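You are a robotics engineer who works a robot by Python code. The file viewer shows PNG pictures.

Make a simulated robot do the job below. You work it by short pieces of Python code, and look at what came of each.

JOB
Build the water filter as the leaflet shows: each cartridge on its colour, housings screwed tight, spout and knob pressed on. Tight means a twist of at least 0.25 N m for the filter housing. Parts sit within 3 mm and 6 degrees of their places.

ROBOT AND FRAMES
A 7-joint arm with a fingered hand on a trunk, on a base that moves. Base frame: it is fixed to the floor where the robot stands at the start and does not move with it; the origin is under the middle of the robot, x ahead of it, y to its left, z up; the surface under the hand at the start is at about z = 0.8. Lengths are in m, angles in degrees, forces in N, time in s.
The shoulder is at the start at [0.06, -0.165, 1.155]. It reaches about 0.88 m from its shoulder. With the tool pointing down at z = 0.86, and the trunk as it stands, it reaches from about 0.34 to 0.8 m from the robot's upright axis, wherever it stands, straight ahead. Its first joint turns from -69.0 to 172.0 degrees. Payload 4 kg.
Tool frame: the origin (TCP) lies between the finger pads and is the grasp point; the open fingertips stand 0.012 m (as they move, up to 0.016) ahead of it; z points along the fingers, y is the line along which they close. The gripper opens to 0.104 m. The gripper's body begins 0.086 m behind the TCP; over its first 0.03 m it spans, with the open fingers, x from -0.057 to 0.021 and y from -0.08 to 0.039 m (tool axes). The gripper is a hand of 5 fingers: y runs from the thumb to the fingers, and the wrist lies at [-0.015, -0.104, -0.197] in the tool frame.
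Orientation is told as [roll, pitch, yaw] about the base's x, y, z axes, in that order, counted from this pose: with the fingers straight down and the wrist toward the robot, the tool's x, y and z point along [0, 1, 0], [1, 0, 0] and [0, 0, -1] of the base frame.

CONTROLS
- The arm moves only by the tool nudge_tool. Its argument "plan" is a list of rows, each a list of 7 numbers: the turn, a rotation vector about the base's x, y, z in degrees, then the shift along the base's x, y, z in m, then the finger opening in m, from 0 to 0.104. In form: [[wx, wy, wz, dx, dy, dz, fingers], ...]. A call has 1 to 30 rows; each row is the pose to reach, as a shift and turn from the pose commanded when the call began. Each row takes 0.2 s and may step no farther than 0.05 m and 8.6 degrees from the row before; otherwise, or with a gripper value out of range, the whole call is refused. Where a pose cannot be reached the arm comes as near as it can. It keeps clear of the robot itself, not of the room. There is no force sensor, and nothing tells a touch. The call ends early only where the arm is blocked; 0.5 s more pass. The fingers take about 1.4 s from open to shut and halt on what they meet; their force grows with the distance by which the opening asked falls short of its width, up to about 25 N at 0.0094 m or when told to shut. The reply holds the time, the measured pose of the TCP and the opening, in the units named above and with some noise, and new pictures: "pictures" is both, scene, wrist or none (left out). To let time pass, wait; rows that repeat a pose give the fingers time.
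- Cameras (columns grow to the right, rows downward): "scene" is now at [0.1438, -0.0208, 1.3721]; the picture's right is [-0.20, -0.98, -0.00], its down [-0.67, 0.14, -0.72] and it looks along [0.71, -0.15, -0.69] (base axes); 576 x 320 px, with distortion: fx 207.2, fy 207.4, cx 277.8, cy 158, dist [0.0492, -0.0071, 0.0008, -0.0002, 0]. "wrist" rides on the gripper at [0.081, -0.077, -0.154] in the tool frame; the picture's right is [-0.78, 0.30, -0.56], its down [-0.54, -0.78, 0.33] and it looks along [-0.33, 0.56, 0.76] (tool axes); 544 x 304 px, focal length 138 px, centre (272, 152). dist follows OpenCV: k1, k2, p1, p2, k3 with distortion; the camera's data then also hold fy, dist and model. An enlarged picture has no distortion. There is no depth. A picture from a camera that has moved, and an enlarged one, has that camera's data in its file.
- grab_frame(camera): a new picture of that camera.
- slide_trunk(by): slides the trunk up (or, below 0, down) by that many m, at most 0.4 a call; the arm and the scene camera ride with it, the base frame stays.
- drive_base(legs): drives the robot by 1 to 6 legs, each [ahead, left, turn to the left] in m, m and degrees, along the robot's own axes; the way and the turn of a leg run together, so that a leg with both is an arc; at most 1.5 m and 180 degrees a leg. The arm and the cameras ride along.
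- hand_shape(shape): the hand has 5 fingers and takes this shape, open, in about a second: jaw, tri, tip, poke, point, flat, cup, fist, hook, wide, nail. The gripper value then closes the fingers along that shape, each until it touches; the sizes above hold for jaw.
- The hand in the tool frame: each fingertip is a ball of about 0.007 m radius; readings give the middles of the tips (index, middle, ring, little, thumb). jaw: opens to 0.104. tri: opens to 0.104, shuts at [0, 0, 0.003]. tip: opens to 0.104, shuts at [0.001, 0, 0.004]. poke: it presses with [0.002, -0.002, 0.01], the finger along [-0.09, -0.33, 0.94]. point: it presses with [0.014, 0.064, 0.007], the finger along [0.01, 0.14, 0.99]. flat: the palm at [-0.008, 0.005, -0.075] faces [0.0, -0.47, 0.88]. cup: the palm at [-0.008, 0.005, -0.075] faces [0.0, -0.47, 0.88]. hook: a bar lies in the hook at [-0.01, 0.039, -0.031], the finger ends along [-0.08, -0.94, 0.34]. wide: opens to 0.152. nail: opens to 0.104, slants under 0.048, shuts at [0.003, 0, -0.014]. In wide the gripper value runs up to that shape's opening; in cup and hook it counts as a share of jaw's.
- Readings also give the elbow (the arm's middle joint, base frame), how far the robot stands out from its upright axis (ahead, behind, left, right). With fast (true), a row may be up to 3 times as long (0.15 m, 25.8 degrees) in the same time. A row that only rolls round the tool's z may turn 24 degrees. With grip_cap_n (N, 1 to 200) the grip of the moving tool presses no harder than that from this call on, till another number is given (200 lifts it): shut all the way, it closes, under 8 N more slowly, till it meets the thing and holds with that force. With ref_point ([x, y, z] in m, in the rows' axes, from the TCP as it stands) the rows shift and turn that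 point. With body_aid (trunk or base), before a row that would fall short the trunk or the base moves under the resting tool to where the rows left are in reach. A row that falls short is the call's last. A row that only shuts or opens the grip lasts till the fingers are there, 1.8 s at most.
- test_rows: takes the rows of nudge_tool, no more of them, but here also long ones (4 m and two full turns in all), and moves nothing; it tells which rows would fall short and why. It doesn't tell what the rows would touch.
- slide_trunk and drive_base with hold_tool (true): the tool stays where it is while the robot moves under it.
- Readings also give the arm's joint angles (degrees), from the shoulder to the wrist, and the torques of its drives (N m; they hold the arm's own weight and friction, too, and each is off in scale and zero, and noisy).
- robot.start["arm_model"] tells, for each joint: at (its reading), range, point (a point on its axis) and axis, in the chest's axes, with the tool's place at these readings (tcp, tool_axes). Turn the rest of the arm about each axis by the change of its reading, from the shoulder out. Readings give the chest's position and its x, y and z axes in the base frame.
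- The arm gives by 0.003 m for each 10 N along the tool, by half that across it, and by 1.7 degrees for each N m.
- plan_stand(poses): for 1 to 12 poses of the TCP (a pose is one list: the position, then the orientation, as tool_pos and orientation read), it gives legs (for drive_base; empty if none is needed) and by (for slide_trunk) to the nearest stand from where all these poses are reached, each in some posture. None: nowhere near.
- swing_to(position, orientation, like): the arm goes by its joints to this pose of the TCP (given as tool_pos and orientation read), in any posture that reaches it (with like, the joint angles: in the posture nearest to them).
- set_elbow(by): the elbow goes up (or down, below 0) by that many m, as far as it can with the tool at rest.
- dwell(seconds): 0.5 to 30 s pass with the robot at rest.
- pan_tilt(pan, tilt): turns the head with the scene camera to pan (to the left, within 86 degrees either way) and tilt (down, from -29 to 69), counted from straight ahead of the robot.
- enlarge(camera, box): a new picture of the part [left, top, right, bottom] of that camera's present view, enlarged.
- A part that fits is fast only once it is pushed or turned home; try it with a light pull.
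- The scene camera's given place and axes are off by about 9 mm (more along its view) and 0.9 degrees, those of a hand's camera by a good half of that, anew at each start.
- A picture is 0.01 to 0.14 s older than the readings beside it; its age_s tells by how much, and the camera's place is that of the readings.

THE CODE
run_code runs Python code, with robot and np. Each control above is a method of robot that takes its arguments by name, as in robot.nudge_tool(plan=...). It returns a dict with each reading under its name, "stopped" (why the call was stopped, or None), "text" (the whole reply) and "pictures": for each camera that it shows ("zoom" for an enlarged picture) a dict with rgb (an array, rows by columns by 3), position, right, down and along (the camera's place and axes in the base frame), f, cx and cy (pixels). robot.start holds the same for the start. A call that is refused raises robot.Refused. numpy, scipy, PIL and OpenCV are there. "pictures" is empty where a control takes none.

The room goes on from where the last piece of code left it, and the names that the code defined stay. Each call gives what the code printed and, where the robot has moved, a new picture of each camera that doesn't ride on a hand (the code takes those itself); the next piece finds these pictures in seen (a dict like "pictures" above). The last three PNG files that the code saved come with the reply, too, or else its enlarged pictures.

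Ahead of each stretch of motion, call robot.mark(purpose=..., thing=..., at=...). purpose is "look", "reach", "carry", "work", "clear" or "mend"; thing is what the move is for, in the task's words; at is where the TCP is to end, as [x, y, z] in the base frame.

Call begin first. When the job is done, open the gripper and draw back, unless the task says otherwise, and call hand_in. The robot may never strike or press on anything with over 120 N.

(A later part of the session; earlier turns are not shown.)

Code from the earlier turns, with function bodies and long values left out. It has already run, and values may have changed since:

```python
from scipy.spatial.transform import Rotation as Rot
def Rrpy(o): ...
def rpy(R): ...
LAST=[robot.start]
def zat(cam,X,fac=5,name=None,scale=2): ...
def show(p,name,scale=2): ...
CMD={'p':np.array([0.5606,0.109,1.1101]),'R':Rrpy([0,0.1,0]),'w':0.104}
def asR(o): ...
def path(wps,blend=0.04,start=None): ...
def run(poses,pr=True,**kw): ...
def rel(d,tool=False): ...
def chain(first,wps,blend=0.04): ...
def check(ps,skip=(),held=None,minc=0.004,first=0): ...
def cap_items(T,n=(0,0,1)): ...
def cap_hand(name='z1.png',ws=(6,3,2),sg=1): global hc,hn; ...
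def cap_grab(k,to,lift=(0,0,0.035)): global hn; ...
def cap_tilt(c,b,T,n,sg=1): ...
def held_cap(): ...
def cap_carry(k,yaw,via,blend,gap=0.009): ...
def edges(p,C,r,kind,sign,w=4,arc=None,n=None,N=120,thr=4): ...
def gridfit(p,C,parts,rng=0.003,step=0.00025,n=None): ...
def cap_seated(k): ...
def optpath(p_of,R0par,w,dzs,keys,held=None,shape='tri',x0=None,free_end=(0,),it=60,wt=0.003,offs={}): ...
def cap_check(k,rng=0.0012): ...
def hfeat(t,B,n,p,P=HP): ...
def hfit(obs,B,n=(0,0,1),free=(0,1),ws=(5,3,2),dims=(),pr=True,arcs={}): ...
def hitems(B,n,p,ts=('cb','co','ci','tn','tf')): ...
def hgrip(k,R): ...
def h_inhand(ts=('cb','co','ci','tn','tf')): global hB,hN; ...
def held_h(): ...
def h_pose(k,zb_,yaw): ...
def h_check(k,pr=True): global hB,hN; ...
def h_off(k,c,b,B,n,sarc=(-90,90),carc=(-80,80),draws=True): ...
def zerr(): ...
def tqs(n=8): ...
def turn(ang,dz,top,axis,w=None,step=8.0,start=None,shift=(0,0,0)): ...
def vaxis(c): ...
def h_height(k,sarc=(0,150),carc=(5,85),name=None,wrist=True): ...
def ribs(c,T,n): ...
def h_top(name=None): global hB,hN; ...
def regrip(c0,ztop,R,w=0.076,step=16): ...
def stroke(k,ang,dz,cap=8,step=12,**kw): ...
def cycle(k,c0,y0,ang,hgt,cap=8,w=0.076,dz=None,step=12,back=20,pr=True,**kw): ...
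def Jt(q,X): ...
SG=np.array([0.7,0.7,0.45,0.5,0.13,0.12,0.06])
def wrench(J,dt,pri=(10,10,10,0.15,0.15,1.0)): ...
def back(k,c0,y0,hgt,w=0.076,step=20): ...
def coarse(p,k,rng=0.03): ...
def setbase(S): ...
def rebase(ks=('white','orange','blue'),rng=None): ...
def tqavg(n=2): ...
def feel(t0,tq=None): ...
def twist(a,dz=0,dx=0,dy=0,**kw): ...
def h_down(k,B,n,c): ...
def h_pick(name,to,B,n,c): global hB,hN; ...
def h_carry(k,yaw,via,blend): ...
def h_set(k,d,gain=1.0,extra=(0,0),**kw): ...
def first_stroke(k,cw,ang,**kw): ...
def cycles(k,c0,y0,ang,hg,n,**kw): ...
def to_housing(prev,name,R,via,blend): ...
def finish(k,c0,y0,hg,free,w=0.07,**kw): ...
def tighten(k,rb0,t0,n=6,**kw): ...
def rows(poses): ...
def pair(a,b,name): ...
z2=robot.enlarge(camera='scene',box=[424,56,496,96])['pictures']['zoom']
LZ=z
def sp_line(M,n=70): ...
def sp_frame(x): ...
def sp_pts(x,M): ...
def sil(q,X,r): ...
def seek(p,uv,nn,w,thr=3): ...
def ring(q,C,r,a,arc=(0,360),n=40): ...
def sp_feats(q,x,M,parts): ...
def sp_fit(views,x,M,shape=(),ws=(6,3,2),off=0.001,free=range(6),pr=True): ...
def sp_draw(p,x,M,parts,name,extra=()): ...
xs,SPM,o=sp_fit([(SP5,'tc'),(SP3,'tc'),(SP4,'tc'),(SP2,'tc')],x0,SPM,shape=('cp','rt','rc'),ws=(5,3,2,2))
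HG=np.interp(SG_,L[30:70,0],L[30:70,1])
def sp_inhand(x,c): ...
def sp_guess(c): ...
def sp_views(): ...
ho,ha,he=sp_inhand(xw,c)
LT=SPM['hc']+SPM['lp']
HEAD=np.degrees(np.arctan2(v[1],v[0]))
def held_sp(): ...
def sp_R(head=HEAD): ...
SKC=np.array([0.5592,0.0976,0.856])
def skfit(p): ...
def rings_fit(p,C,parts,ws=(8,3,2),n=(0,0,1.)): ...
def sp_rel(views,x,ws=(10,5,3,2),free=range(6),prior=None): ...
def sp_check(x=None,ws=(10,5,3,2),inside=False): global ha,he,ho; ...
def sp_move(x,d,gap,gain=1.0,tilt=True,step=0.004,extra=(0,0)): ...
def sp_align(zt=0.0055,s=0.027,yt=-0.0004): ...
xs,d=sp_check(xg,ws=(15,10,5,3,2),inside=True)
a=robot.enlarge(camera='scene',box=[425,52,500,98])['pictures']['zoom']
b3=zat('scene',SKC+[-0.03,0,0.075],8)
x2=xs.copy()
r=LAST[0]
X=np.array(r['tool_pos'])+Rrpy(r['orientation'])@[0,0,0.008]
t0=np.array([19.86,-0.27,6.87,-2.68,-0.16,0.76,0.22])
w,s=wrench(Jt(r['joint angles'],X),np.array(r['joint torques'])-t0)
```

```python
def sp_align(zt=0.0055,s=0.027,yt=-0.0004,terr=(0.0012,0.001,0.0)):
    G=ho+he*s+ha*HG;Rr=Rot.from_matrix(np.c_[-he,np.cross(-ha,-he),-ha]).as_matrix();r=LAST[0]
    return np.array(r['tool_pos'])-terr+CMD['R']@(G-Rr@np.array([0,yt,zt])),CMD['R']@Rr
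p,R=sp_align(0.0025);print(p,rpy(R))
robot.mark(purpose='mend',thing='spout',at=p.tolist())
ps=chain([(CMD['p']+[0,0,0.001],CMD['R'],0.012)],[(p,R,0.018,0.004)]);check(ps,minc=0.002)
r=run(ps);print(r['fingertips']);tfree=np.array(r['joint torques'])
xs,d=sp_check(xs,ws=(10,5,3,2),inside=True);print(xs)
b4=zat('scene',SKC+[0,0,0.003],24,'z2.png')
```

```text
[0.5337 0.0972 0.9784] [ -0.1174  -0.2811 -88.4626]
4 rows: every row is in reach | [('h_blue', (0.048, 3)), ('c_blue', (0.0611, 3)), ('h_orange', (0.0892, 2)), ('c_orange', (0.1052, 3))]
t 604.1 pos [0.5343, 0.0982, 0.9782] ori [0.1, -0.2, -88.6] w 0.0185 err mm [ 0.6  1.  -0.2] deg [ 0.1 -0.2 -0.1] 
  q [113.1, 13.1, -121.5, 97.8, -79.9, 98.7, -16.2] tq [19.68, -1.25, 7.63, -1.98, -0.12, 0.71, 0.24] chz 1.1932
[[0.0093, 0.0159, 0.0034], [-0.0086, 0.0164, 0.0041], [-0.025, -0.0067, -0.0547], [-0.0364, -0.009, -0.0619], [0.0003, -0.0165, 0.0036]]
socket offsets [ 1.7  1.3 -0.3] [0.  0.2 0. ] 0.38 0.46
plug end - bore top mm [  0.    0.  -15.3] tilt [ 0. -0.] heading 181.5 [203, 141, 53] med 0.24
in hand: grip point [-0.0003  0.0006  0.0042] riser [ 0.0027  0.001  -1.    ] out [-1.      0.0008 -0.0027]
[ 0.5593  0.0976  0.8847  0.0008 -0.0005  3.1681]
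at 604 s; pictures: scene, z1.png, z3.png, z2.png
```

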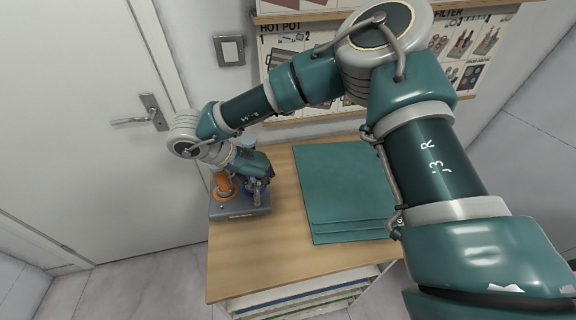

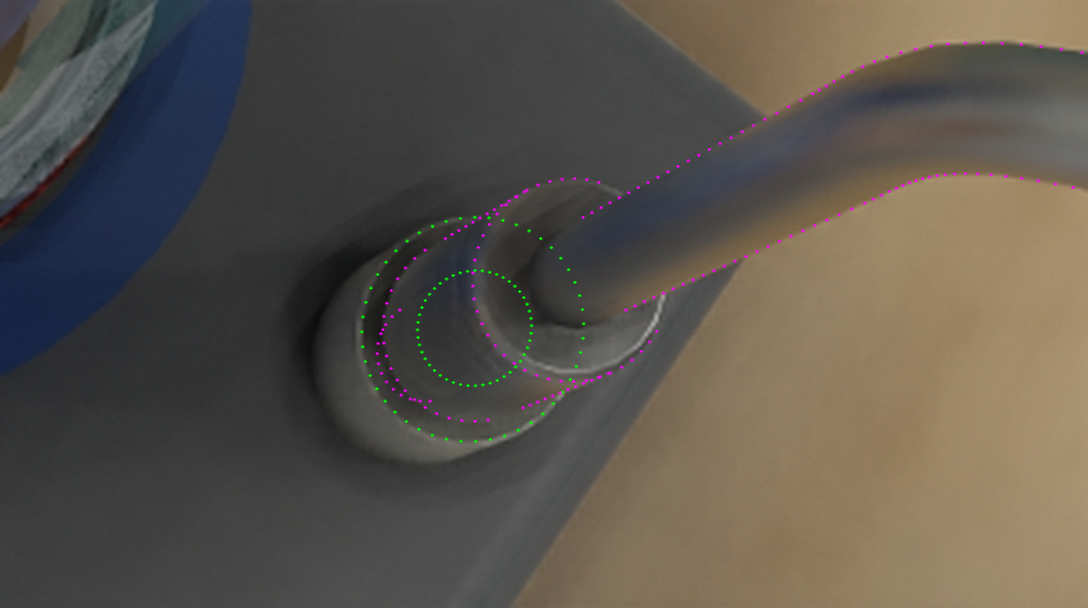

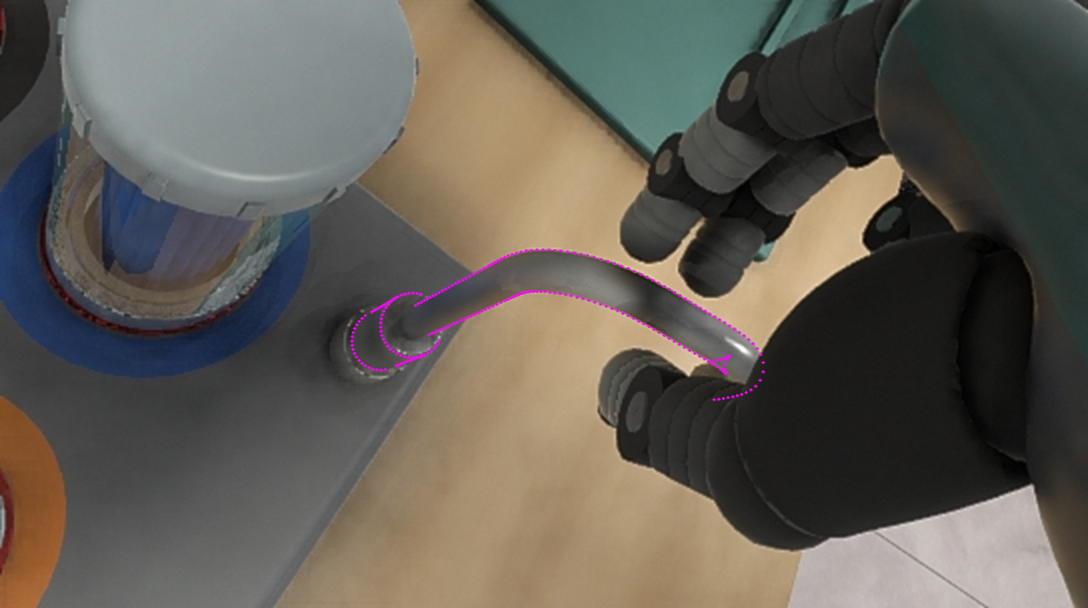

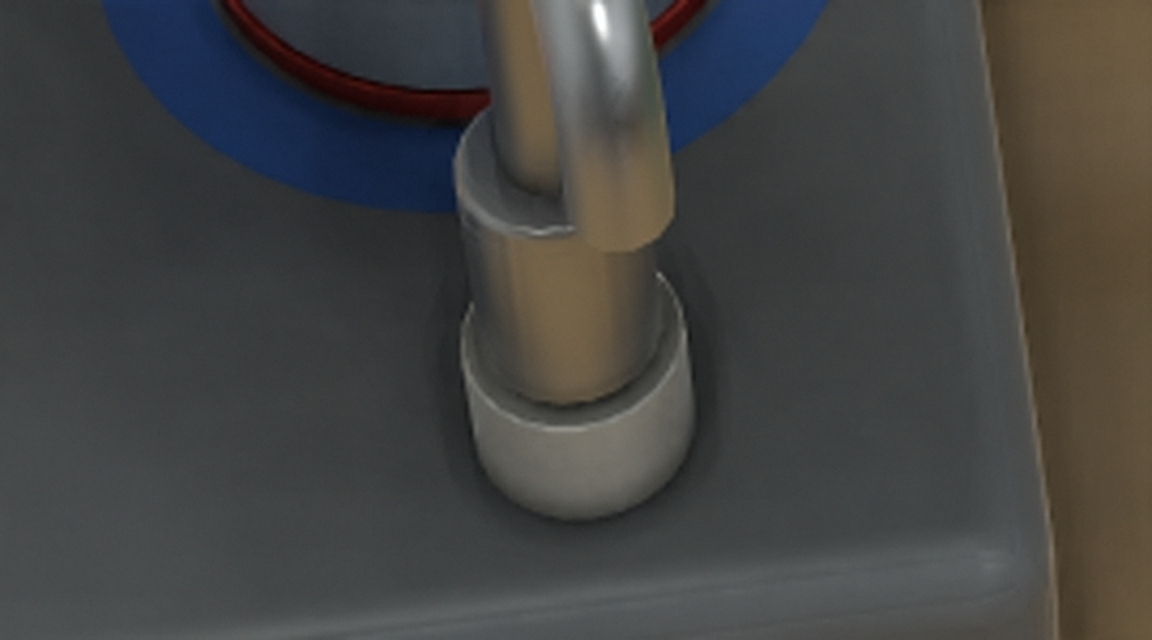

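```python
def force(t0,off=(0,0,0.003)):
    r=LAST[0];X=np.array(r['tool_pos'])+Rrpy(r['orientation'])@np.array(off)
    w,s=wrench(Jt(r['joint angles'],X),np.array(r['joint torques'])-t0);print('  hand exerts',w[:3].round(1),w[3:].round(2),'tips',r['fingertips'][:2],r['fingertips'][4]);return w
p=rel([0,0,-0.002]);R=CMD['R']
robot.mark(purpose='mend',thing='spout',at=p.tolist())
r=run([(p,R,0.012),(p,R,0.0)],grip_cap_n=25);force(tfree)
PG,RG=CMD['p'].copy(),CMD['R'].copy()
def swv(a,piv,dz=0):
    Q=Rot.from_euler('z',a,degrees=True).as_matrix();C=PG+RG@np.array([piv,0,0]);return (C+Q@(PG-C)+[0,0,dz],Q@RG,0.0)
r=run([swv(-3,0.018),swv(-6,0.018),swv(-9,0.018)]);force(tfree)
xs,d=sp_check(xs,ws=(10,5,3,2),inside=True);print(xs)
b3=zat('scene',SKC+[-0.03,0,0.075],8);sp_draw(b3,xs,SPM,'tc','z2.png')
```

```text
t 605.2 pos [0.5361, 0.0976, 0.9775] ori [0.0, -0.2, -88.7] w 0.0092 err mm [2.4 0.4 1.1] deg [ 0.1 -0.1 -0.2] 
  q [113.0, 13.2, -121.6, 97.9, -80.1, 98.6, -16.1] tq [19.83, -2.4, 8.0, -2.38, 0.0, 0.23, 0.28] chz 1.1928
  hand exerts [ 0.4  2.2 -0.6] [-0.01  0.03 -0.1 ] tips [[0.0087, 0.0095, 0.0038], [-0.009, 0.0101, 0.0035]] [-0.0005, -0.0122, 0.0026]
t 606.3 pos [0.5356, 0.1015, 0.9768] ori [-0.1, -0.1, -97.8] w 0.006 err mm [1.8 1.5 0.4] deg [ 0.2 -0.  -0.3] 
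  q [112.6, 11.6, -122.1, 93.6, -74.5, 99.7, -10.9] tq [20.33, -0.39, 7.35, -2.26, -0.14, 0.66, 0.28] chz 1.1913
  hand exerts [ 0.6 -0.4  0. ] [ 0.07  0.04 -0.07] tips [[0.0067, 0.0079, 0.003], [-0.0058, 0.0083, 0.0029]] [0.0006, -0.0096, 0.002]
socket offsets [0.3 1.  0.1] [0.1 0.3 0. ] 0.36 0.45
plug end - bore top mm [ -0.2  -0.7 -15.5] tilt [0.3 0.3] heading 180.0 [184, 144, 50] med 0.32
in hand: grip point [0.0007 0.002  0.0011] riser [ 0.0025 -0.0068 -1.    ] out [-0.9909  0.1342 -0.0034]
[0.5593 0.0971 0.8845 0.006  0.0057 3.1416]
at 606 s; pictures: scene, z1.png, z3.png, z2.png
```

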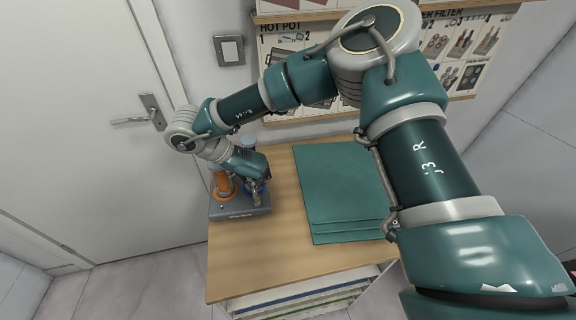

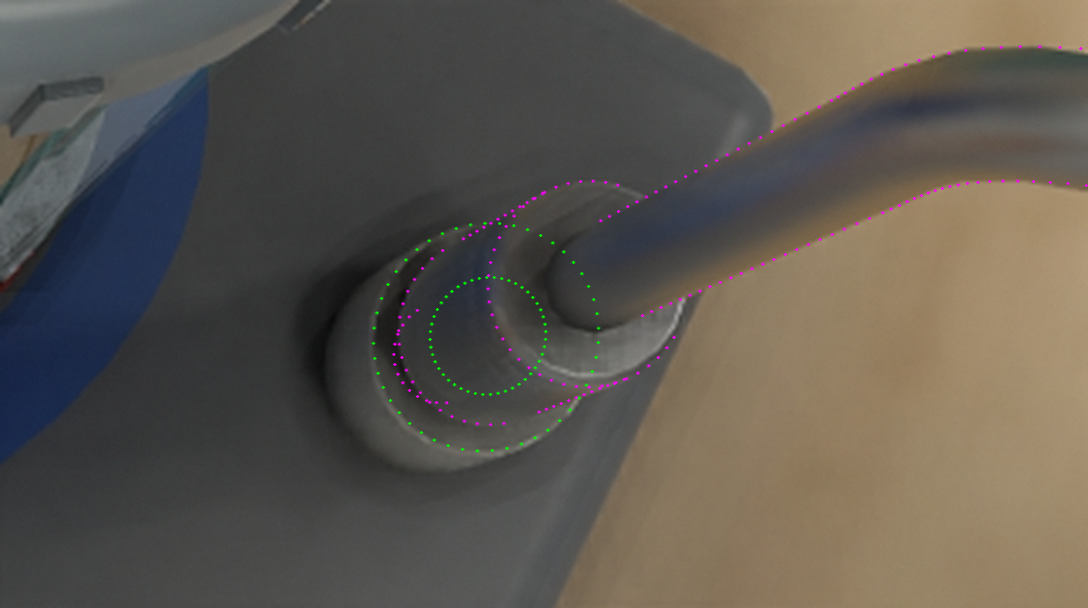

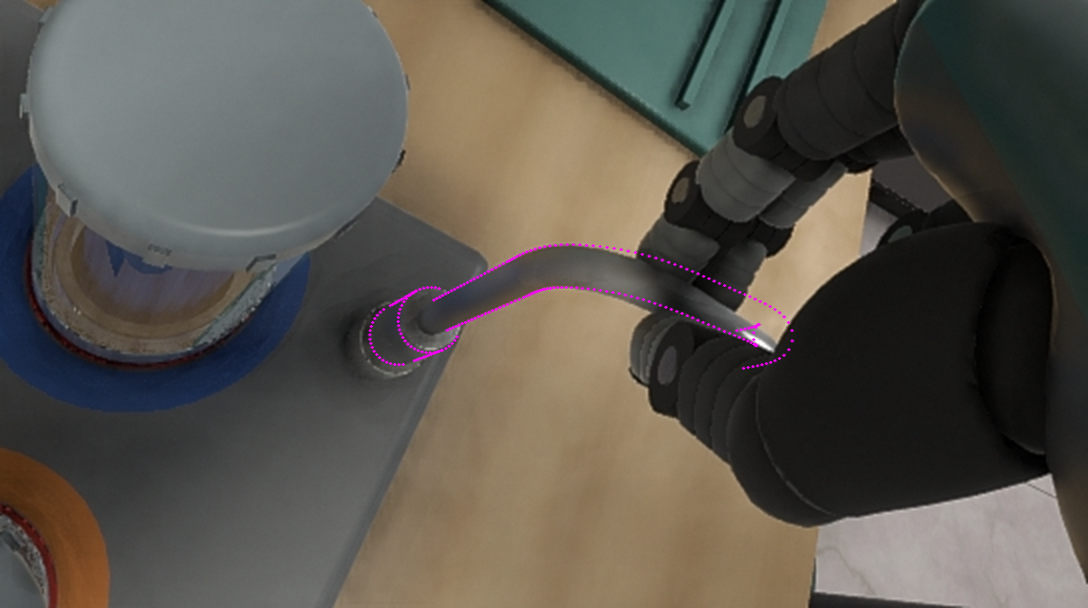

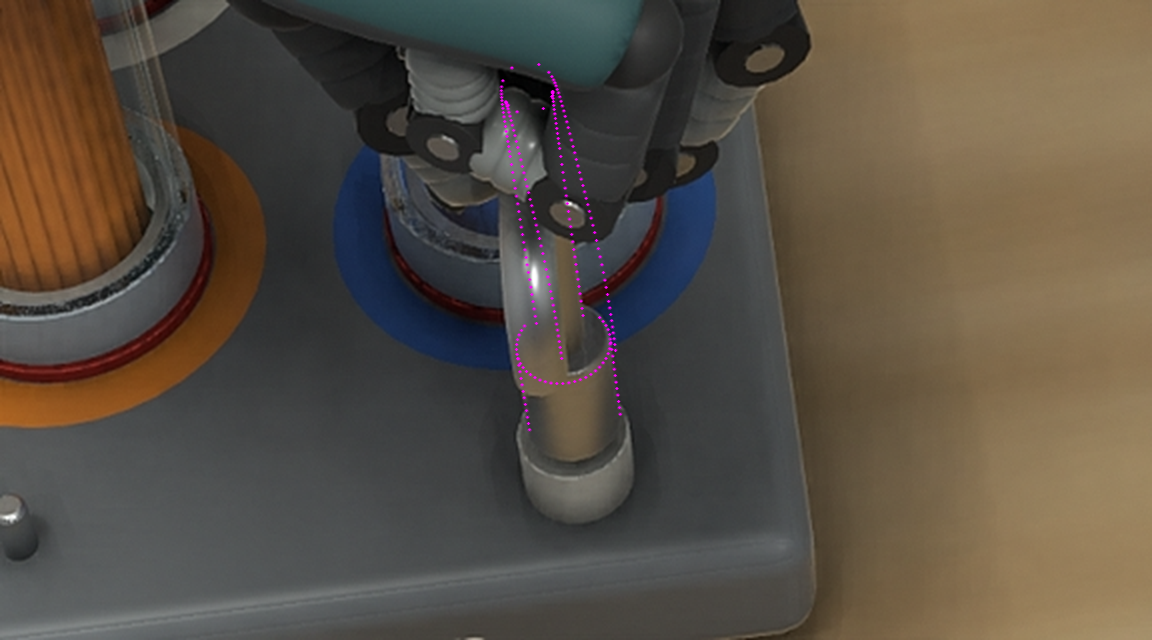

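```python
xg=xs.copy();xg[5]=np.radians(173);xg[3:5]=0
xs,d=sp_check(xg,ws=(10,5,3,2),inside=True);print(xs)
b3=zat('scene',SKC+[-0.03,0,0.075],8);sp_draw(b3,xs,SPM,'tc','z2.png')
b4=zat('scene',SKC+[0,0,0.003],24,'z1.png')
```

```text
socket offsets [0.2 1.  0.1] [0.1 0.3 0. ] 0.43 0.44
plug end - bore top mm [  0.1  -0.4 -14.5] tilt [0.1 0. ] heading 171.1 [192, 140, 52] med 0.3
in hand: grip point [ 0.0002 -0.0017  0.0003] riser [-0.0017 -0.0011 -1.    ] out [-0.9998 -0.0203  0.0018]
[0.5594 0.0972 0.8855 0.001  0.0006 2.9866]
at 606 s; pictures: z3.png, z2.png, z1.png
```

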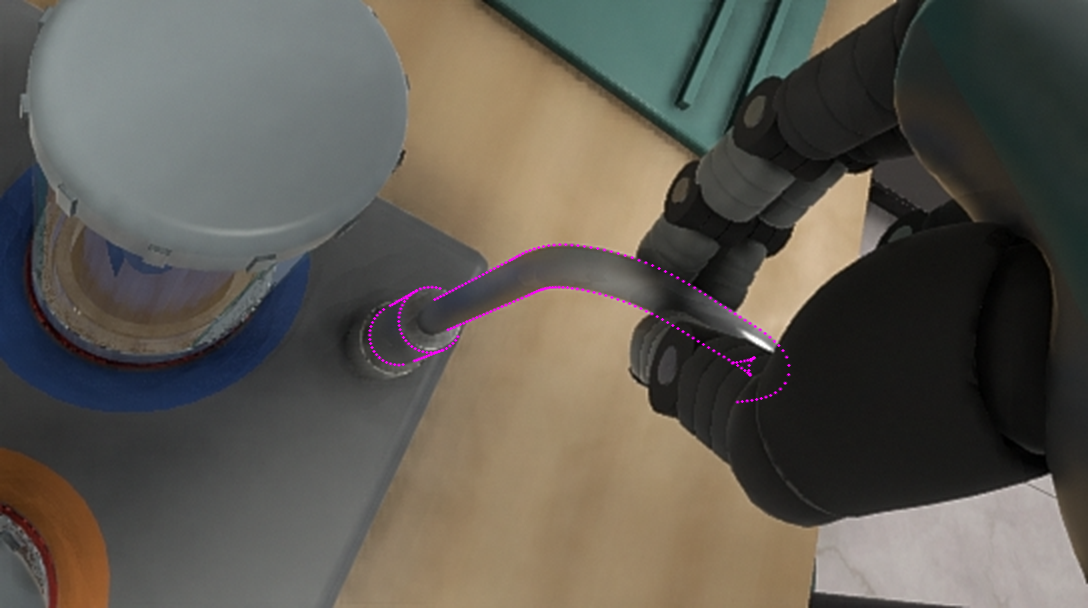

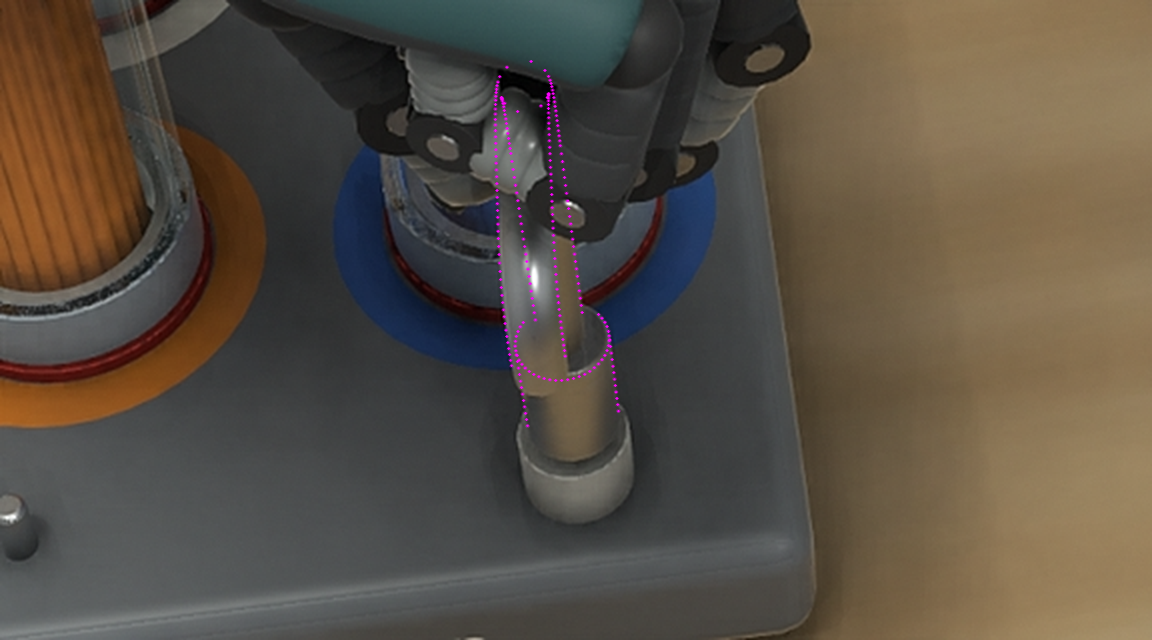

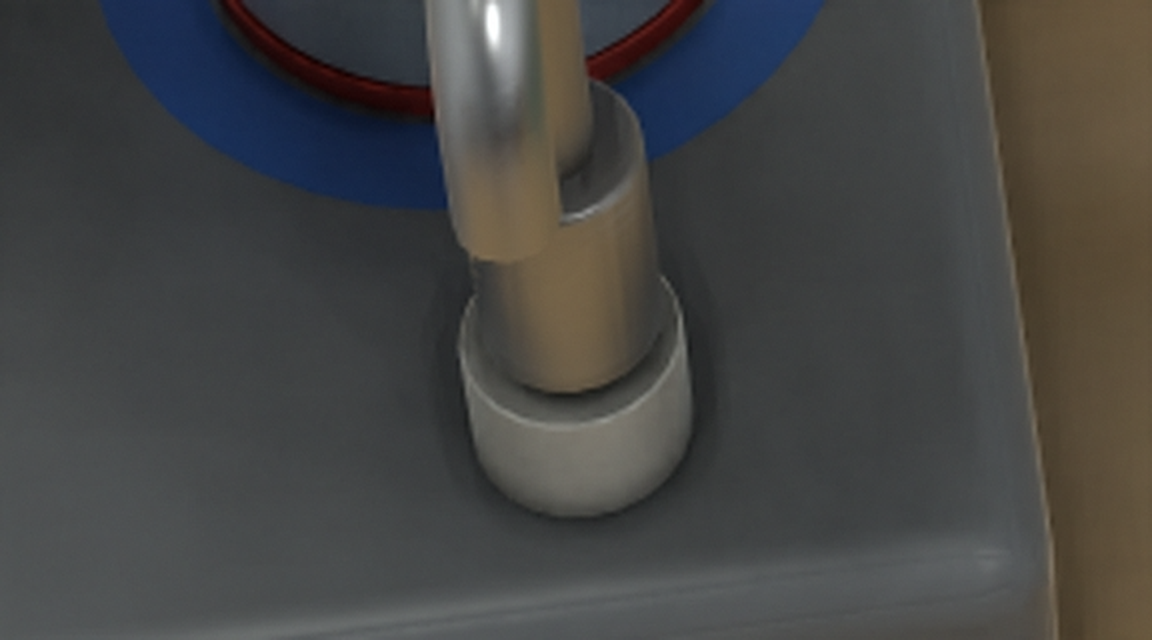

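```python
p,R=sp_move(xs,d,-0.0022);print(p,rpy(R))
robot.mark(purpose='mend',thing='spout',at=p.tolist())
ps=path([(p,R,0.0,0.004)]);r=run(ps,grip_cap_n=20);force(tfree)
xg=xs.copy();xg[:3]=SKC+[0,0,-0.0022+LT];xg[3:5]=0;xg[5]=np.radians(HEAD)
xs,d=sp_check(xg,ws=(15,10,5,3,2),inside=True);print(xs)
```

```text
[0.5335 0.0996 0.9887] [ -0.0633  -0.2409 -95.8369]
t 607.5 pos [0.5354, 0.1015, 0.9887] ori [0.1, -0.5, -96.1] w 0.0057 err mm [ 1.9  1.9 -0. ] deg [-0.3 -0.1 -0.3] 
  q [113.9, 11.9, -121.6, 94.3, -74.7, 100.7, -12.4] tq [20.69, -0.75, 6.64, -2.25, -0.08, 0.77, 0.21] chz 1.1913
  hand exerts [ 0.2 -1.1 -0.3] [ 0.07  0.06 -0.  ] tips [[0.008, 0.008, 0.0034], [-0.0107, 0.0071, 0.0035]] [0.0006, -0.0096, 0.002]
socket offsets [ 1.3  1.9 -0.3] [0.  0.3 0. ] 0.64 0.53
plug end - bore top mm [-0.1  0.7 -1.7] tilt [ 0.  -0.6] heading 170.8 [174, 149, 62] med 0.24
in hand: grip point [-0.0002 -0.0015  0.0011] riser [ 0.0019  0.0181 -0.9998] out [-0.9986 -0.0532 -0.0029]
[ 0.5591  0.0978  0.8983  0.     -0.0098  2.9809]
at 608 s; pictures: scene, z1.png, z2.png, z3.png
```

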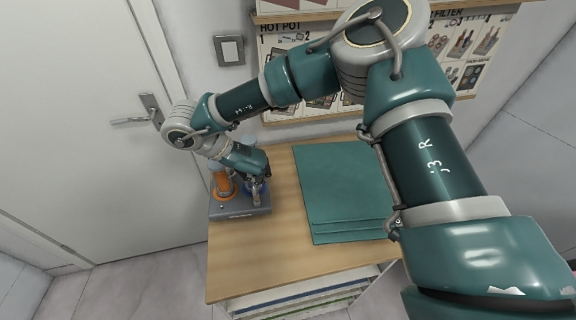

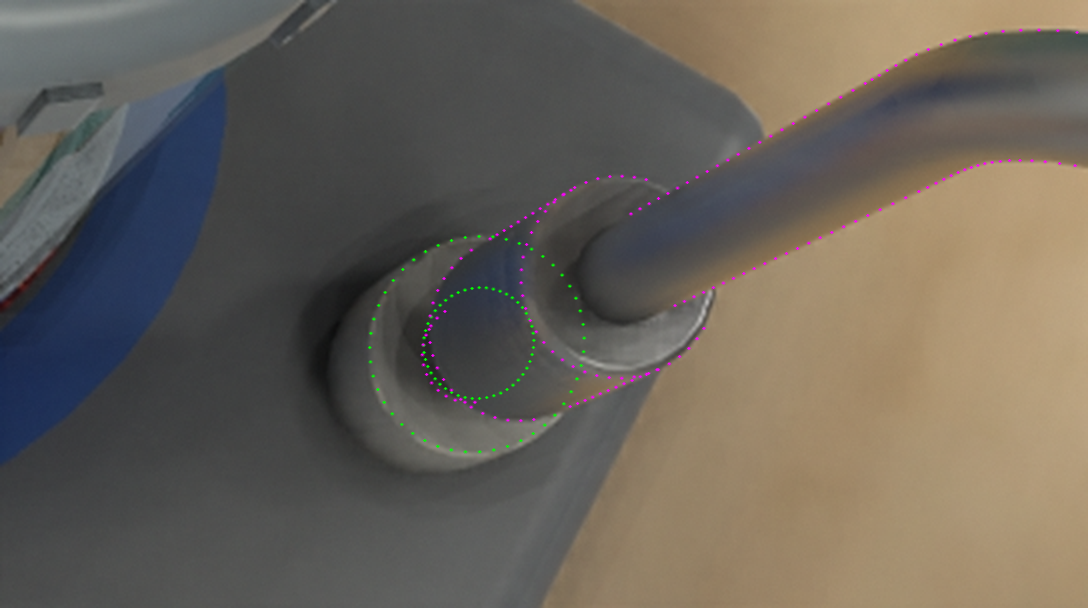

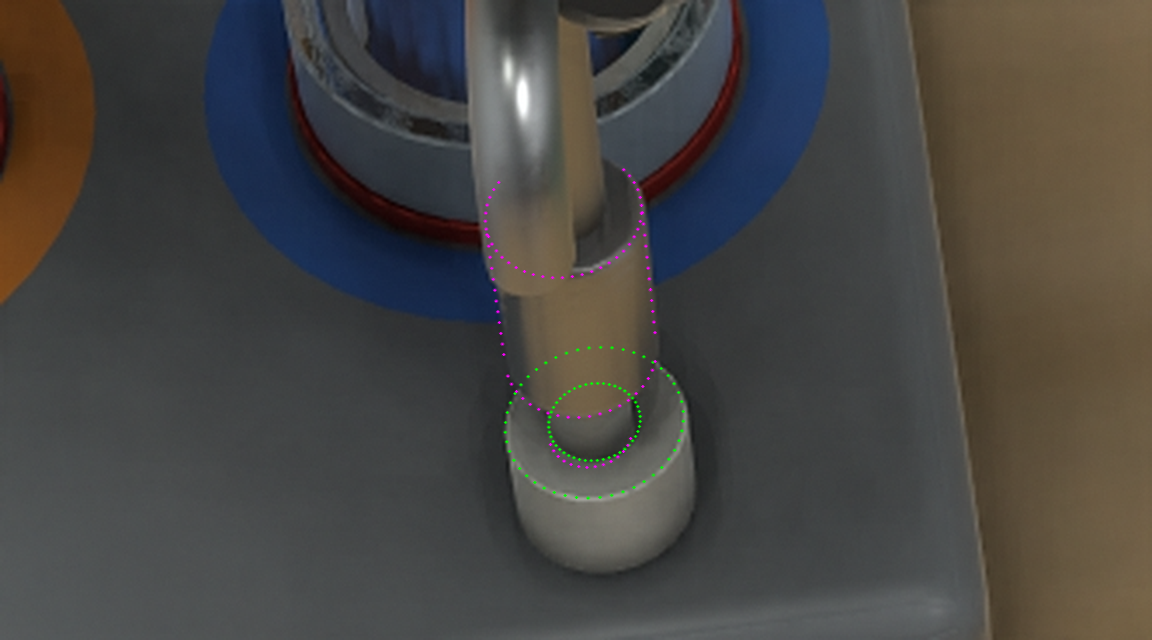

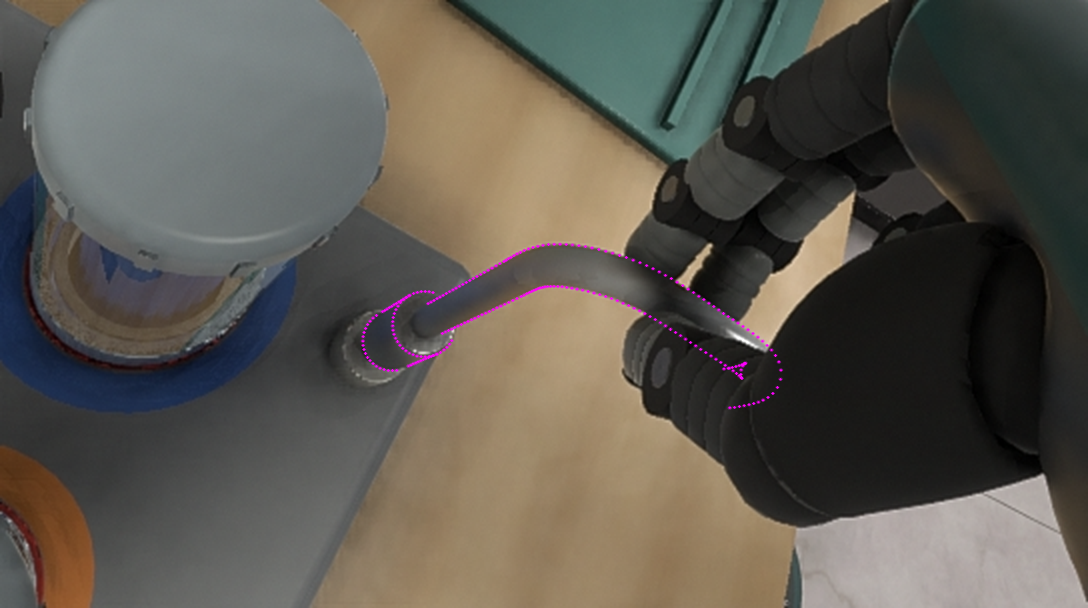

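```python
p,R=sp_move(xs,d,-0.007,gain=0.7);print(p,rpy(R))
robot.mark(purpose='work',thing='spout',at=(p+[0,0,-0.0115]).tolist())
ps=path([(p,R,0.0,0.003),(p+[0,0,-0.0115],R,0.0,0.003)],0.002);r=run(ps,grip_cap_n=25);force(tfree)
xg=xs.copy();xg[:3]=SKC+[0,0,-0.015+LT];xg[3:5]=0;xg[5]=np.radians(HEAD)
xs,d=sp_check(xg,ws=(15,10,5,3,2),inside=True);print(xs)
b4=zat('scene',SKC+[0,0,0.003],24,'z1.png')
```

```text
[0.5335 0.0996 0.9835] [ -0.0039  -0.7995 -93.8849]
t 609.2 pos [0.5351, 0.1024, 0.9741] ori [0.3, -0.9, -94.3] w 0.007 err mm [1.6 2.8 2.1] deg [-0.1 -0.3 -0.4] 
  q [112.6, 11.3, -122.4, 94.9, -76.8, 99.4, -12.4] tq [18.15, -1.04, 5.63, -2.29, 0.04, 0.38, 0.14] chz 1.1919
  hand exerts [ 0.7 -1.6 -5.3] [0.05 0.1  0.01] tips [[0.0077, 0.0074, 0.0024], [-0.0147, 0.0061, 0.0022]] [0.0002, -0.0101, 0.0017]
socket offsets [ 1.8  1.4 -0.3] [0.  0.3 0. ] 0.36 0.46
plug end - bore top mm [  0.   -0.  -15.1] tilt [-0.4 -0.5] heading 168.2 [191, 143, 50] med 0.23
in hand: grip point [-0.0006 -0.0021 -0.001 ] riser [ 0.0009  0.0234 -0.9997] out [-0.9917 -0.1284 -0.0039]
[ 0.5589  0.0972  0.8849 -0.0064 -0.0084  2.9359]
at 609 s; pictures: scene, z2.png, z3.png, z1.png
```

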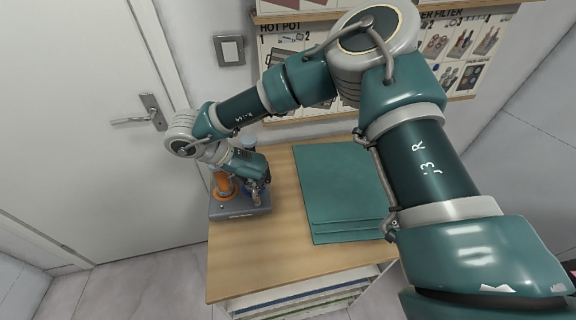

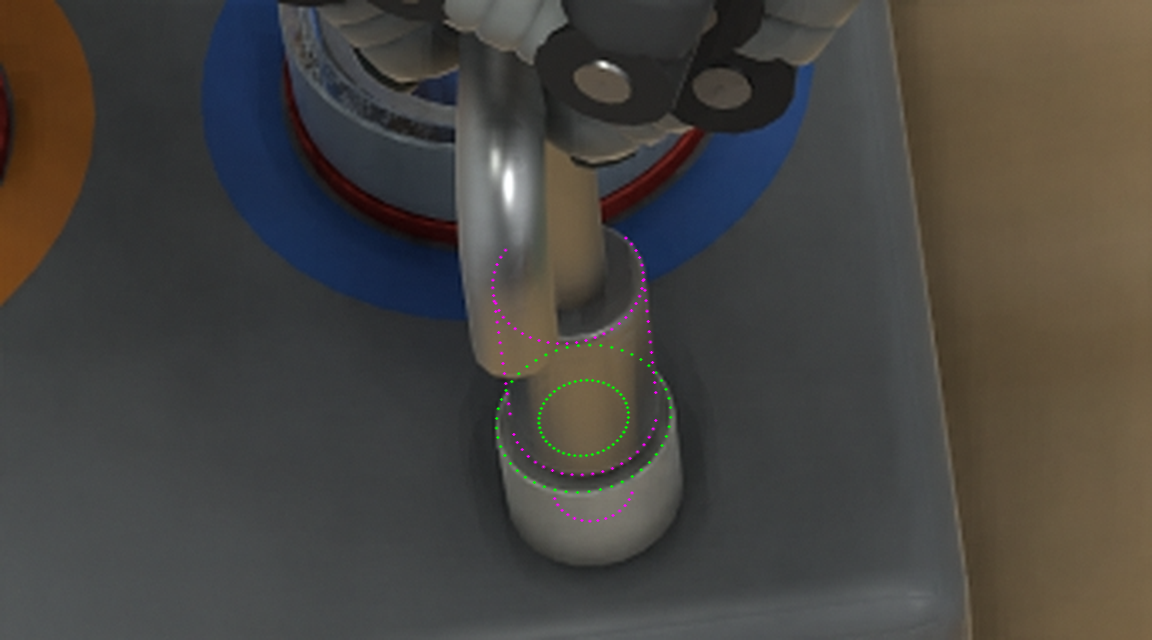

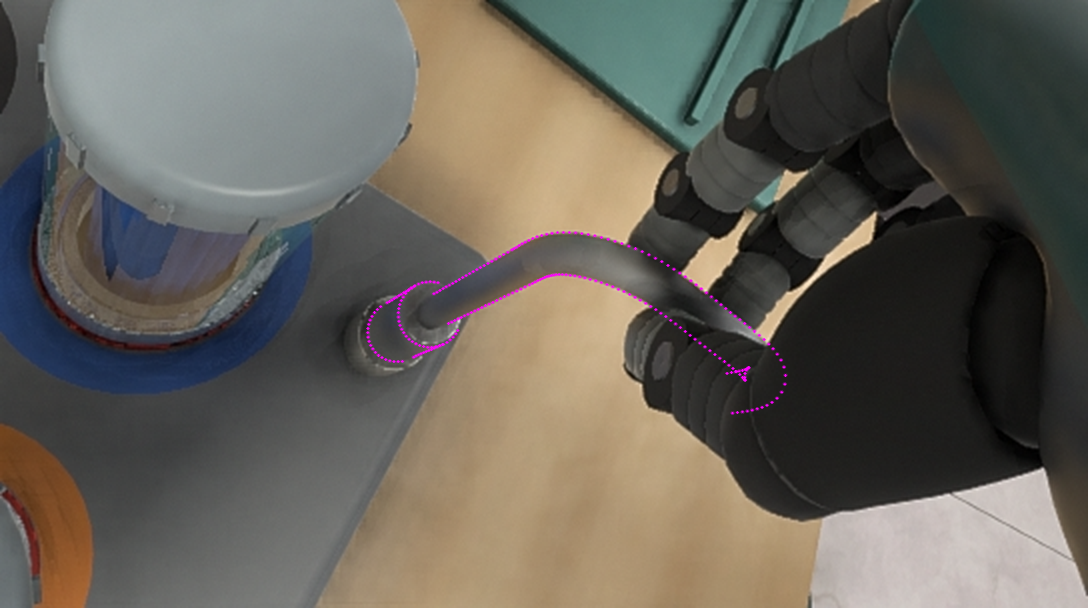

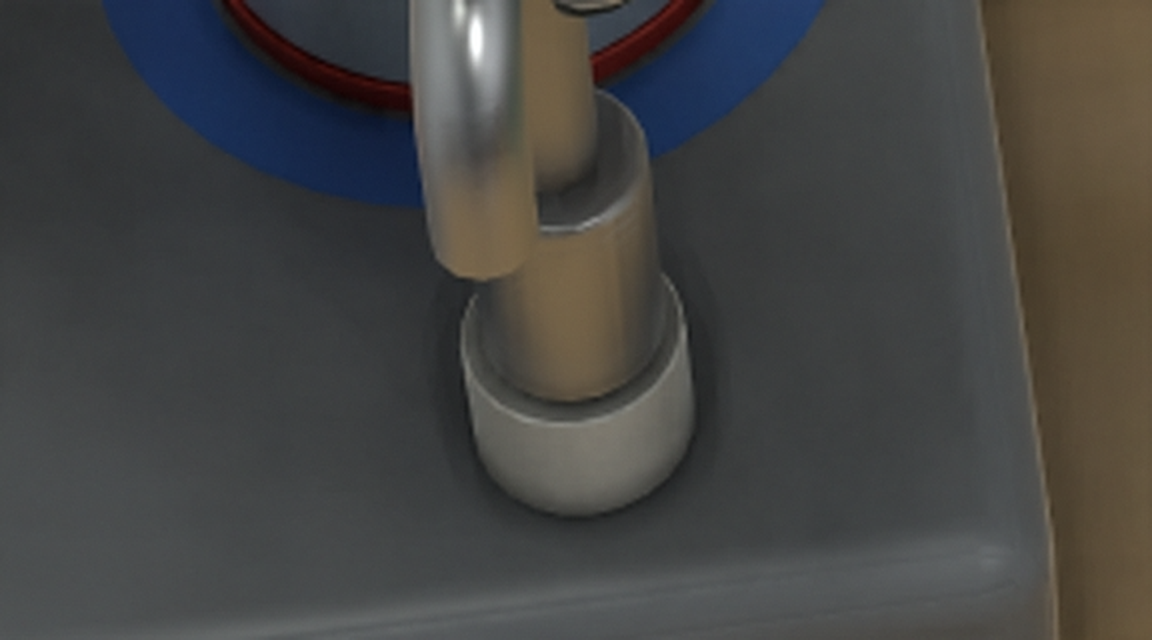

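```python
p0=CMD['p'].copy();R=CMD['R']
robot.mark(purpose='work',thing='spout',at=(p0+[0,0,0.0055]).tolist())
r=run([(p0+[0,0,z],R,0.0) for z in (0.002,0.004,0.0055)],grip_cap_n=16);force(tfree)
xs,d=sp_check(xs,ws=(10,5,3,2),inside=True);print(xs)
b4=zat('scene',SKC+[0,0,0.003],24,'z1.png')
```

```text
t 610.2 pos [0.535, 0.1014, 0.9771] ori [0.3, -0.9, -94.4] w 0.0069 err mm [ 1.5  1.8 -0.4] deg [-0.1 -0.3 -0.5] 
  q [112.9, 11.5, -122.2, 94.9, -76.6, 99.8, -12.7] tq [20.73, -0.68, 7.34, -2.46, -0.1, 0.74, 0.27] chz 1.1918
  hand exerts [ 0.4 -0.3  0.7] [ 0.06  0.06 -0.07] tips [[0.0097, 0.008, 0.0027], [-0.0104, 0.0085, 0.0026]] [-0.001, -0.0106, 0.0016]
socket offsets [ 1.5  1.4 -0.3] [0.  0.3 0. ] 0.41 0.45
plug end - bore top mm [  0.5   0.2 -13. ] tilt [-0.3  0.6] heading 173.6 [170, 145, 65] med 0.39
in hand: grip point [-0.0012 -0.0033  0.0006] riser [-0.003   0.0051 -1.    ] out [-0.9993 -0.0365  0.0028]
[ 0.5594  0.0983  0.887  -0.006   0.0107  3.0294]
at 610 s; pictures: scene, z2.png, z3.png, z1.png
```

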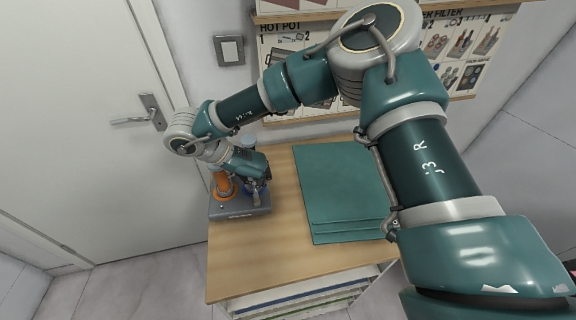

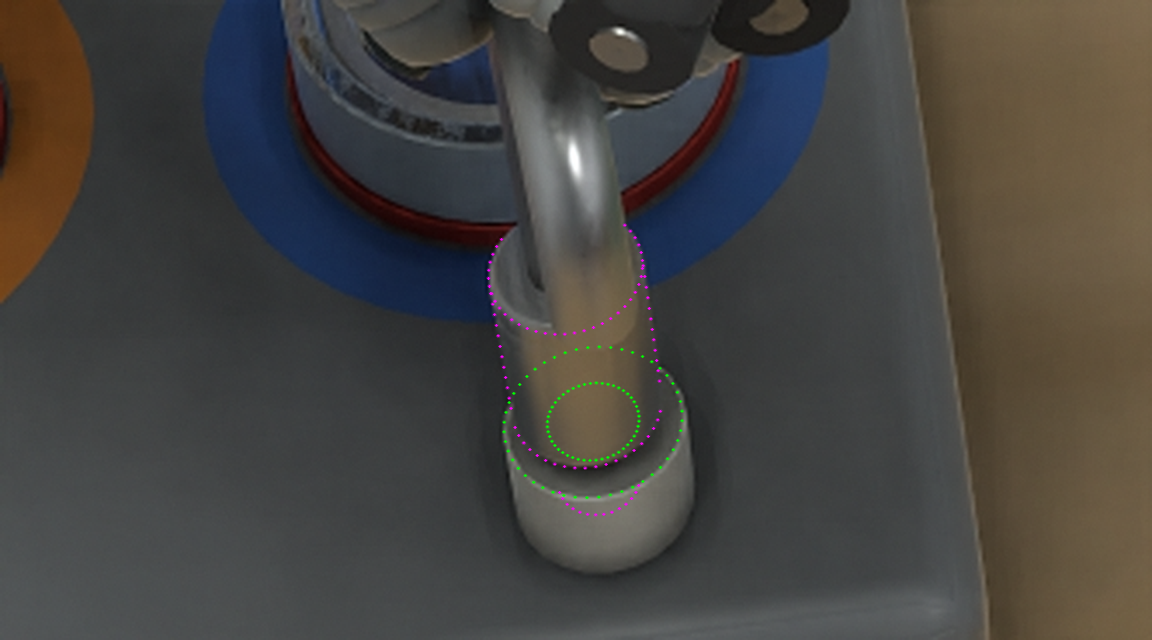

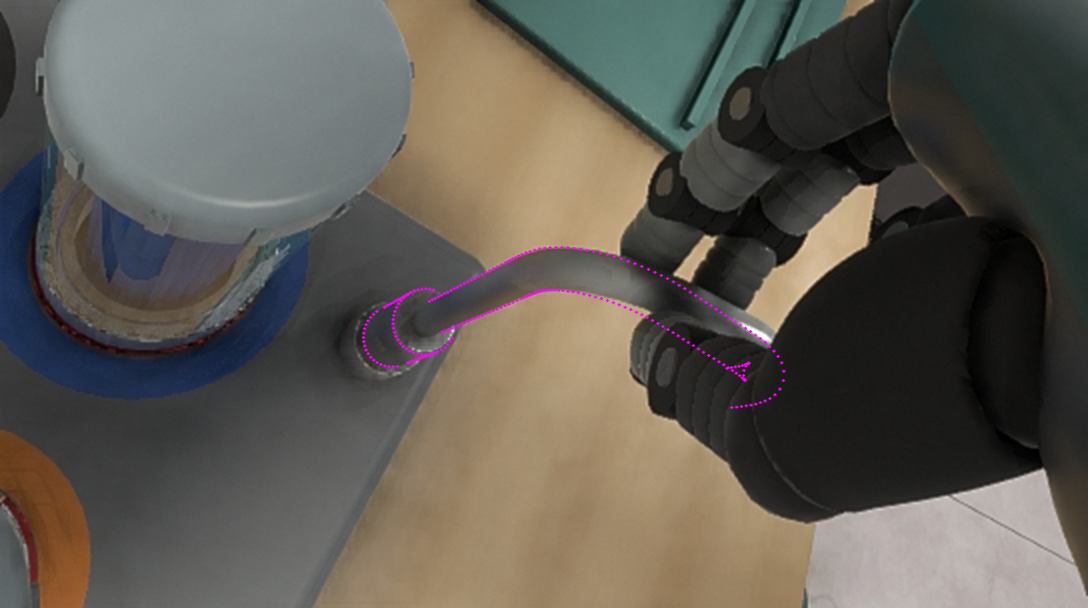

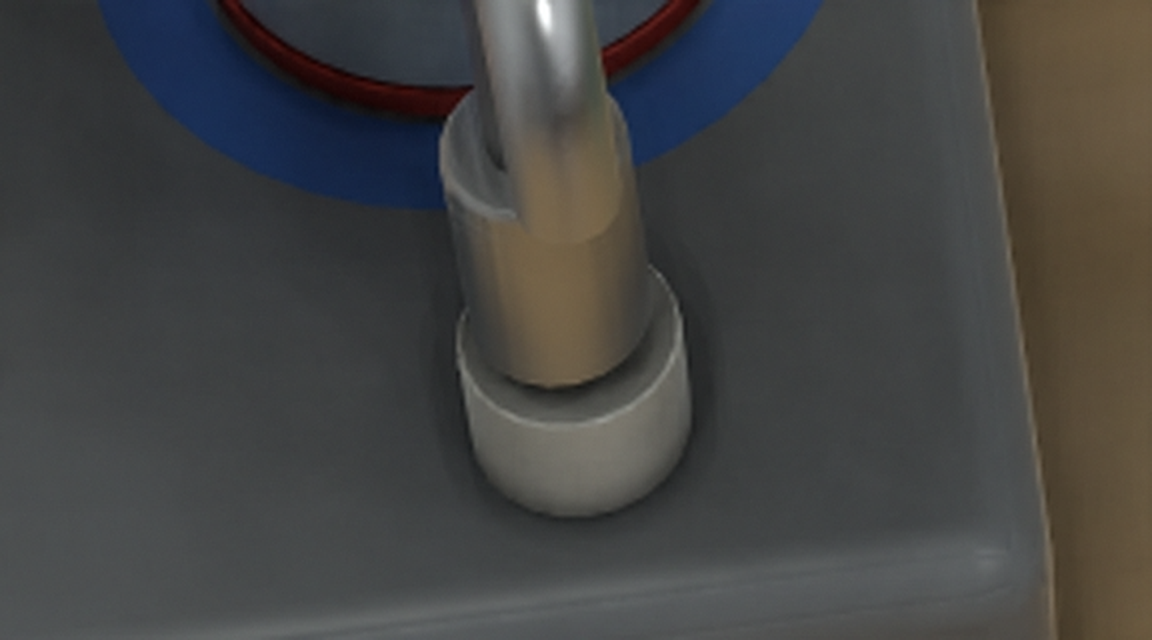

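```python
p,R=sp_move(xs,d,0.0035,tilt=False);p=p+[0,-0.0003,0];print(p,rpy(R))
robot.mark(purpose='work',thing='spout',at=p.tolist())
ps=path([(p,R,0.0,0.005)]);r=run(ps,grip_cap_n=14);force(tfree)
xg=xs.copy();xg[:3]=SKC+[0,0,0.0035+LT];xg[3:5]=0;xg[5]=np.radians(174)
xs,d=sp_check(xg,ws=(15,10,5,3,2),inside=False);print(xs)
```

```text
[0.533 0.099 0.994] [ -0.0039  -0.7995 -93.8849]
t 611.6 pos [0.5338, 0.1005, 0.9943] ori [0.3, -0.9, -94.4] w 0.007 err mm [0.8 1.5 0.3] deg [-0.1 -0.3 -0.5] 
  q [114.6, 12.1, -121.2, 95.4, -75.5, 101.2, -13.3] tq [20.82, -0.97, 7.15, -2.24, -0.03, 0.75, 0.27] chz 1.1918
  hand exerts [ 0.  -0.3  0.5] [ 0.05  0.04 -0.07] tips [[0.0083, 0.007, 0.0038], [-0.0085, 0.0089, 0.0033]] [-0.001, -0.0106, 0.0016]
socket offsets [-0.7  1.5  0.2] [-0.   0.1 -0. ] 0.5 0.58
plug end - bore top mm [-0.  -0.3  1.4] tilt [0.4 0.8] heading 176.5 [178, 125, 60] med 0.39
in hand: grip point [-0.0018 -0.0025  0.0023] riser [ 0.0114  0.0004 -0.9999] out [-0.9998  0.0131 -0.0114]
[0.5595 0.0979 0.9014 0.0067 0.0137 3.0801]
at 612 s; pictures: scene, z1.png, z2.png, z3.png
```

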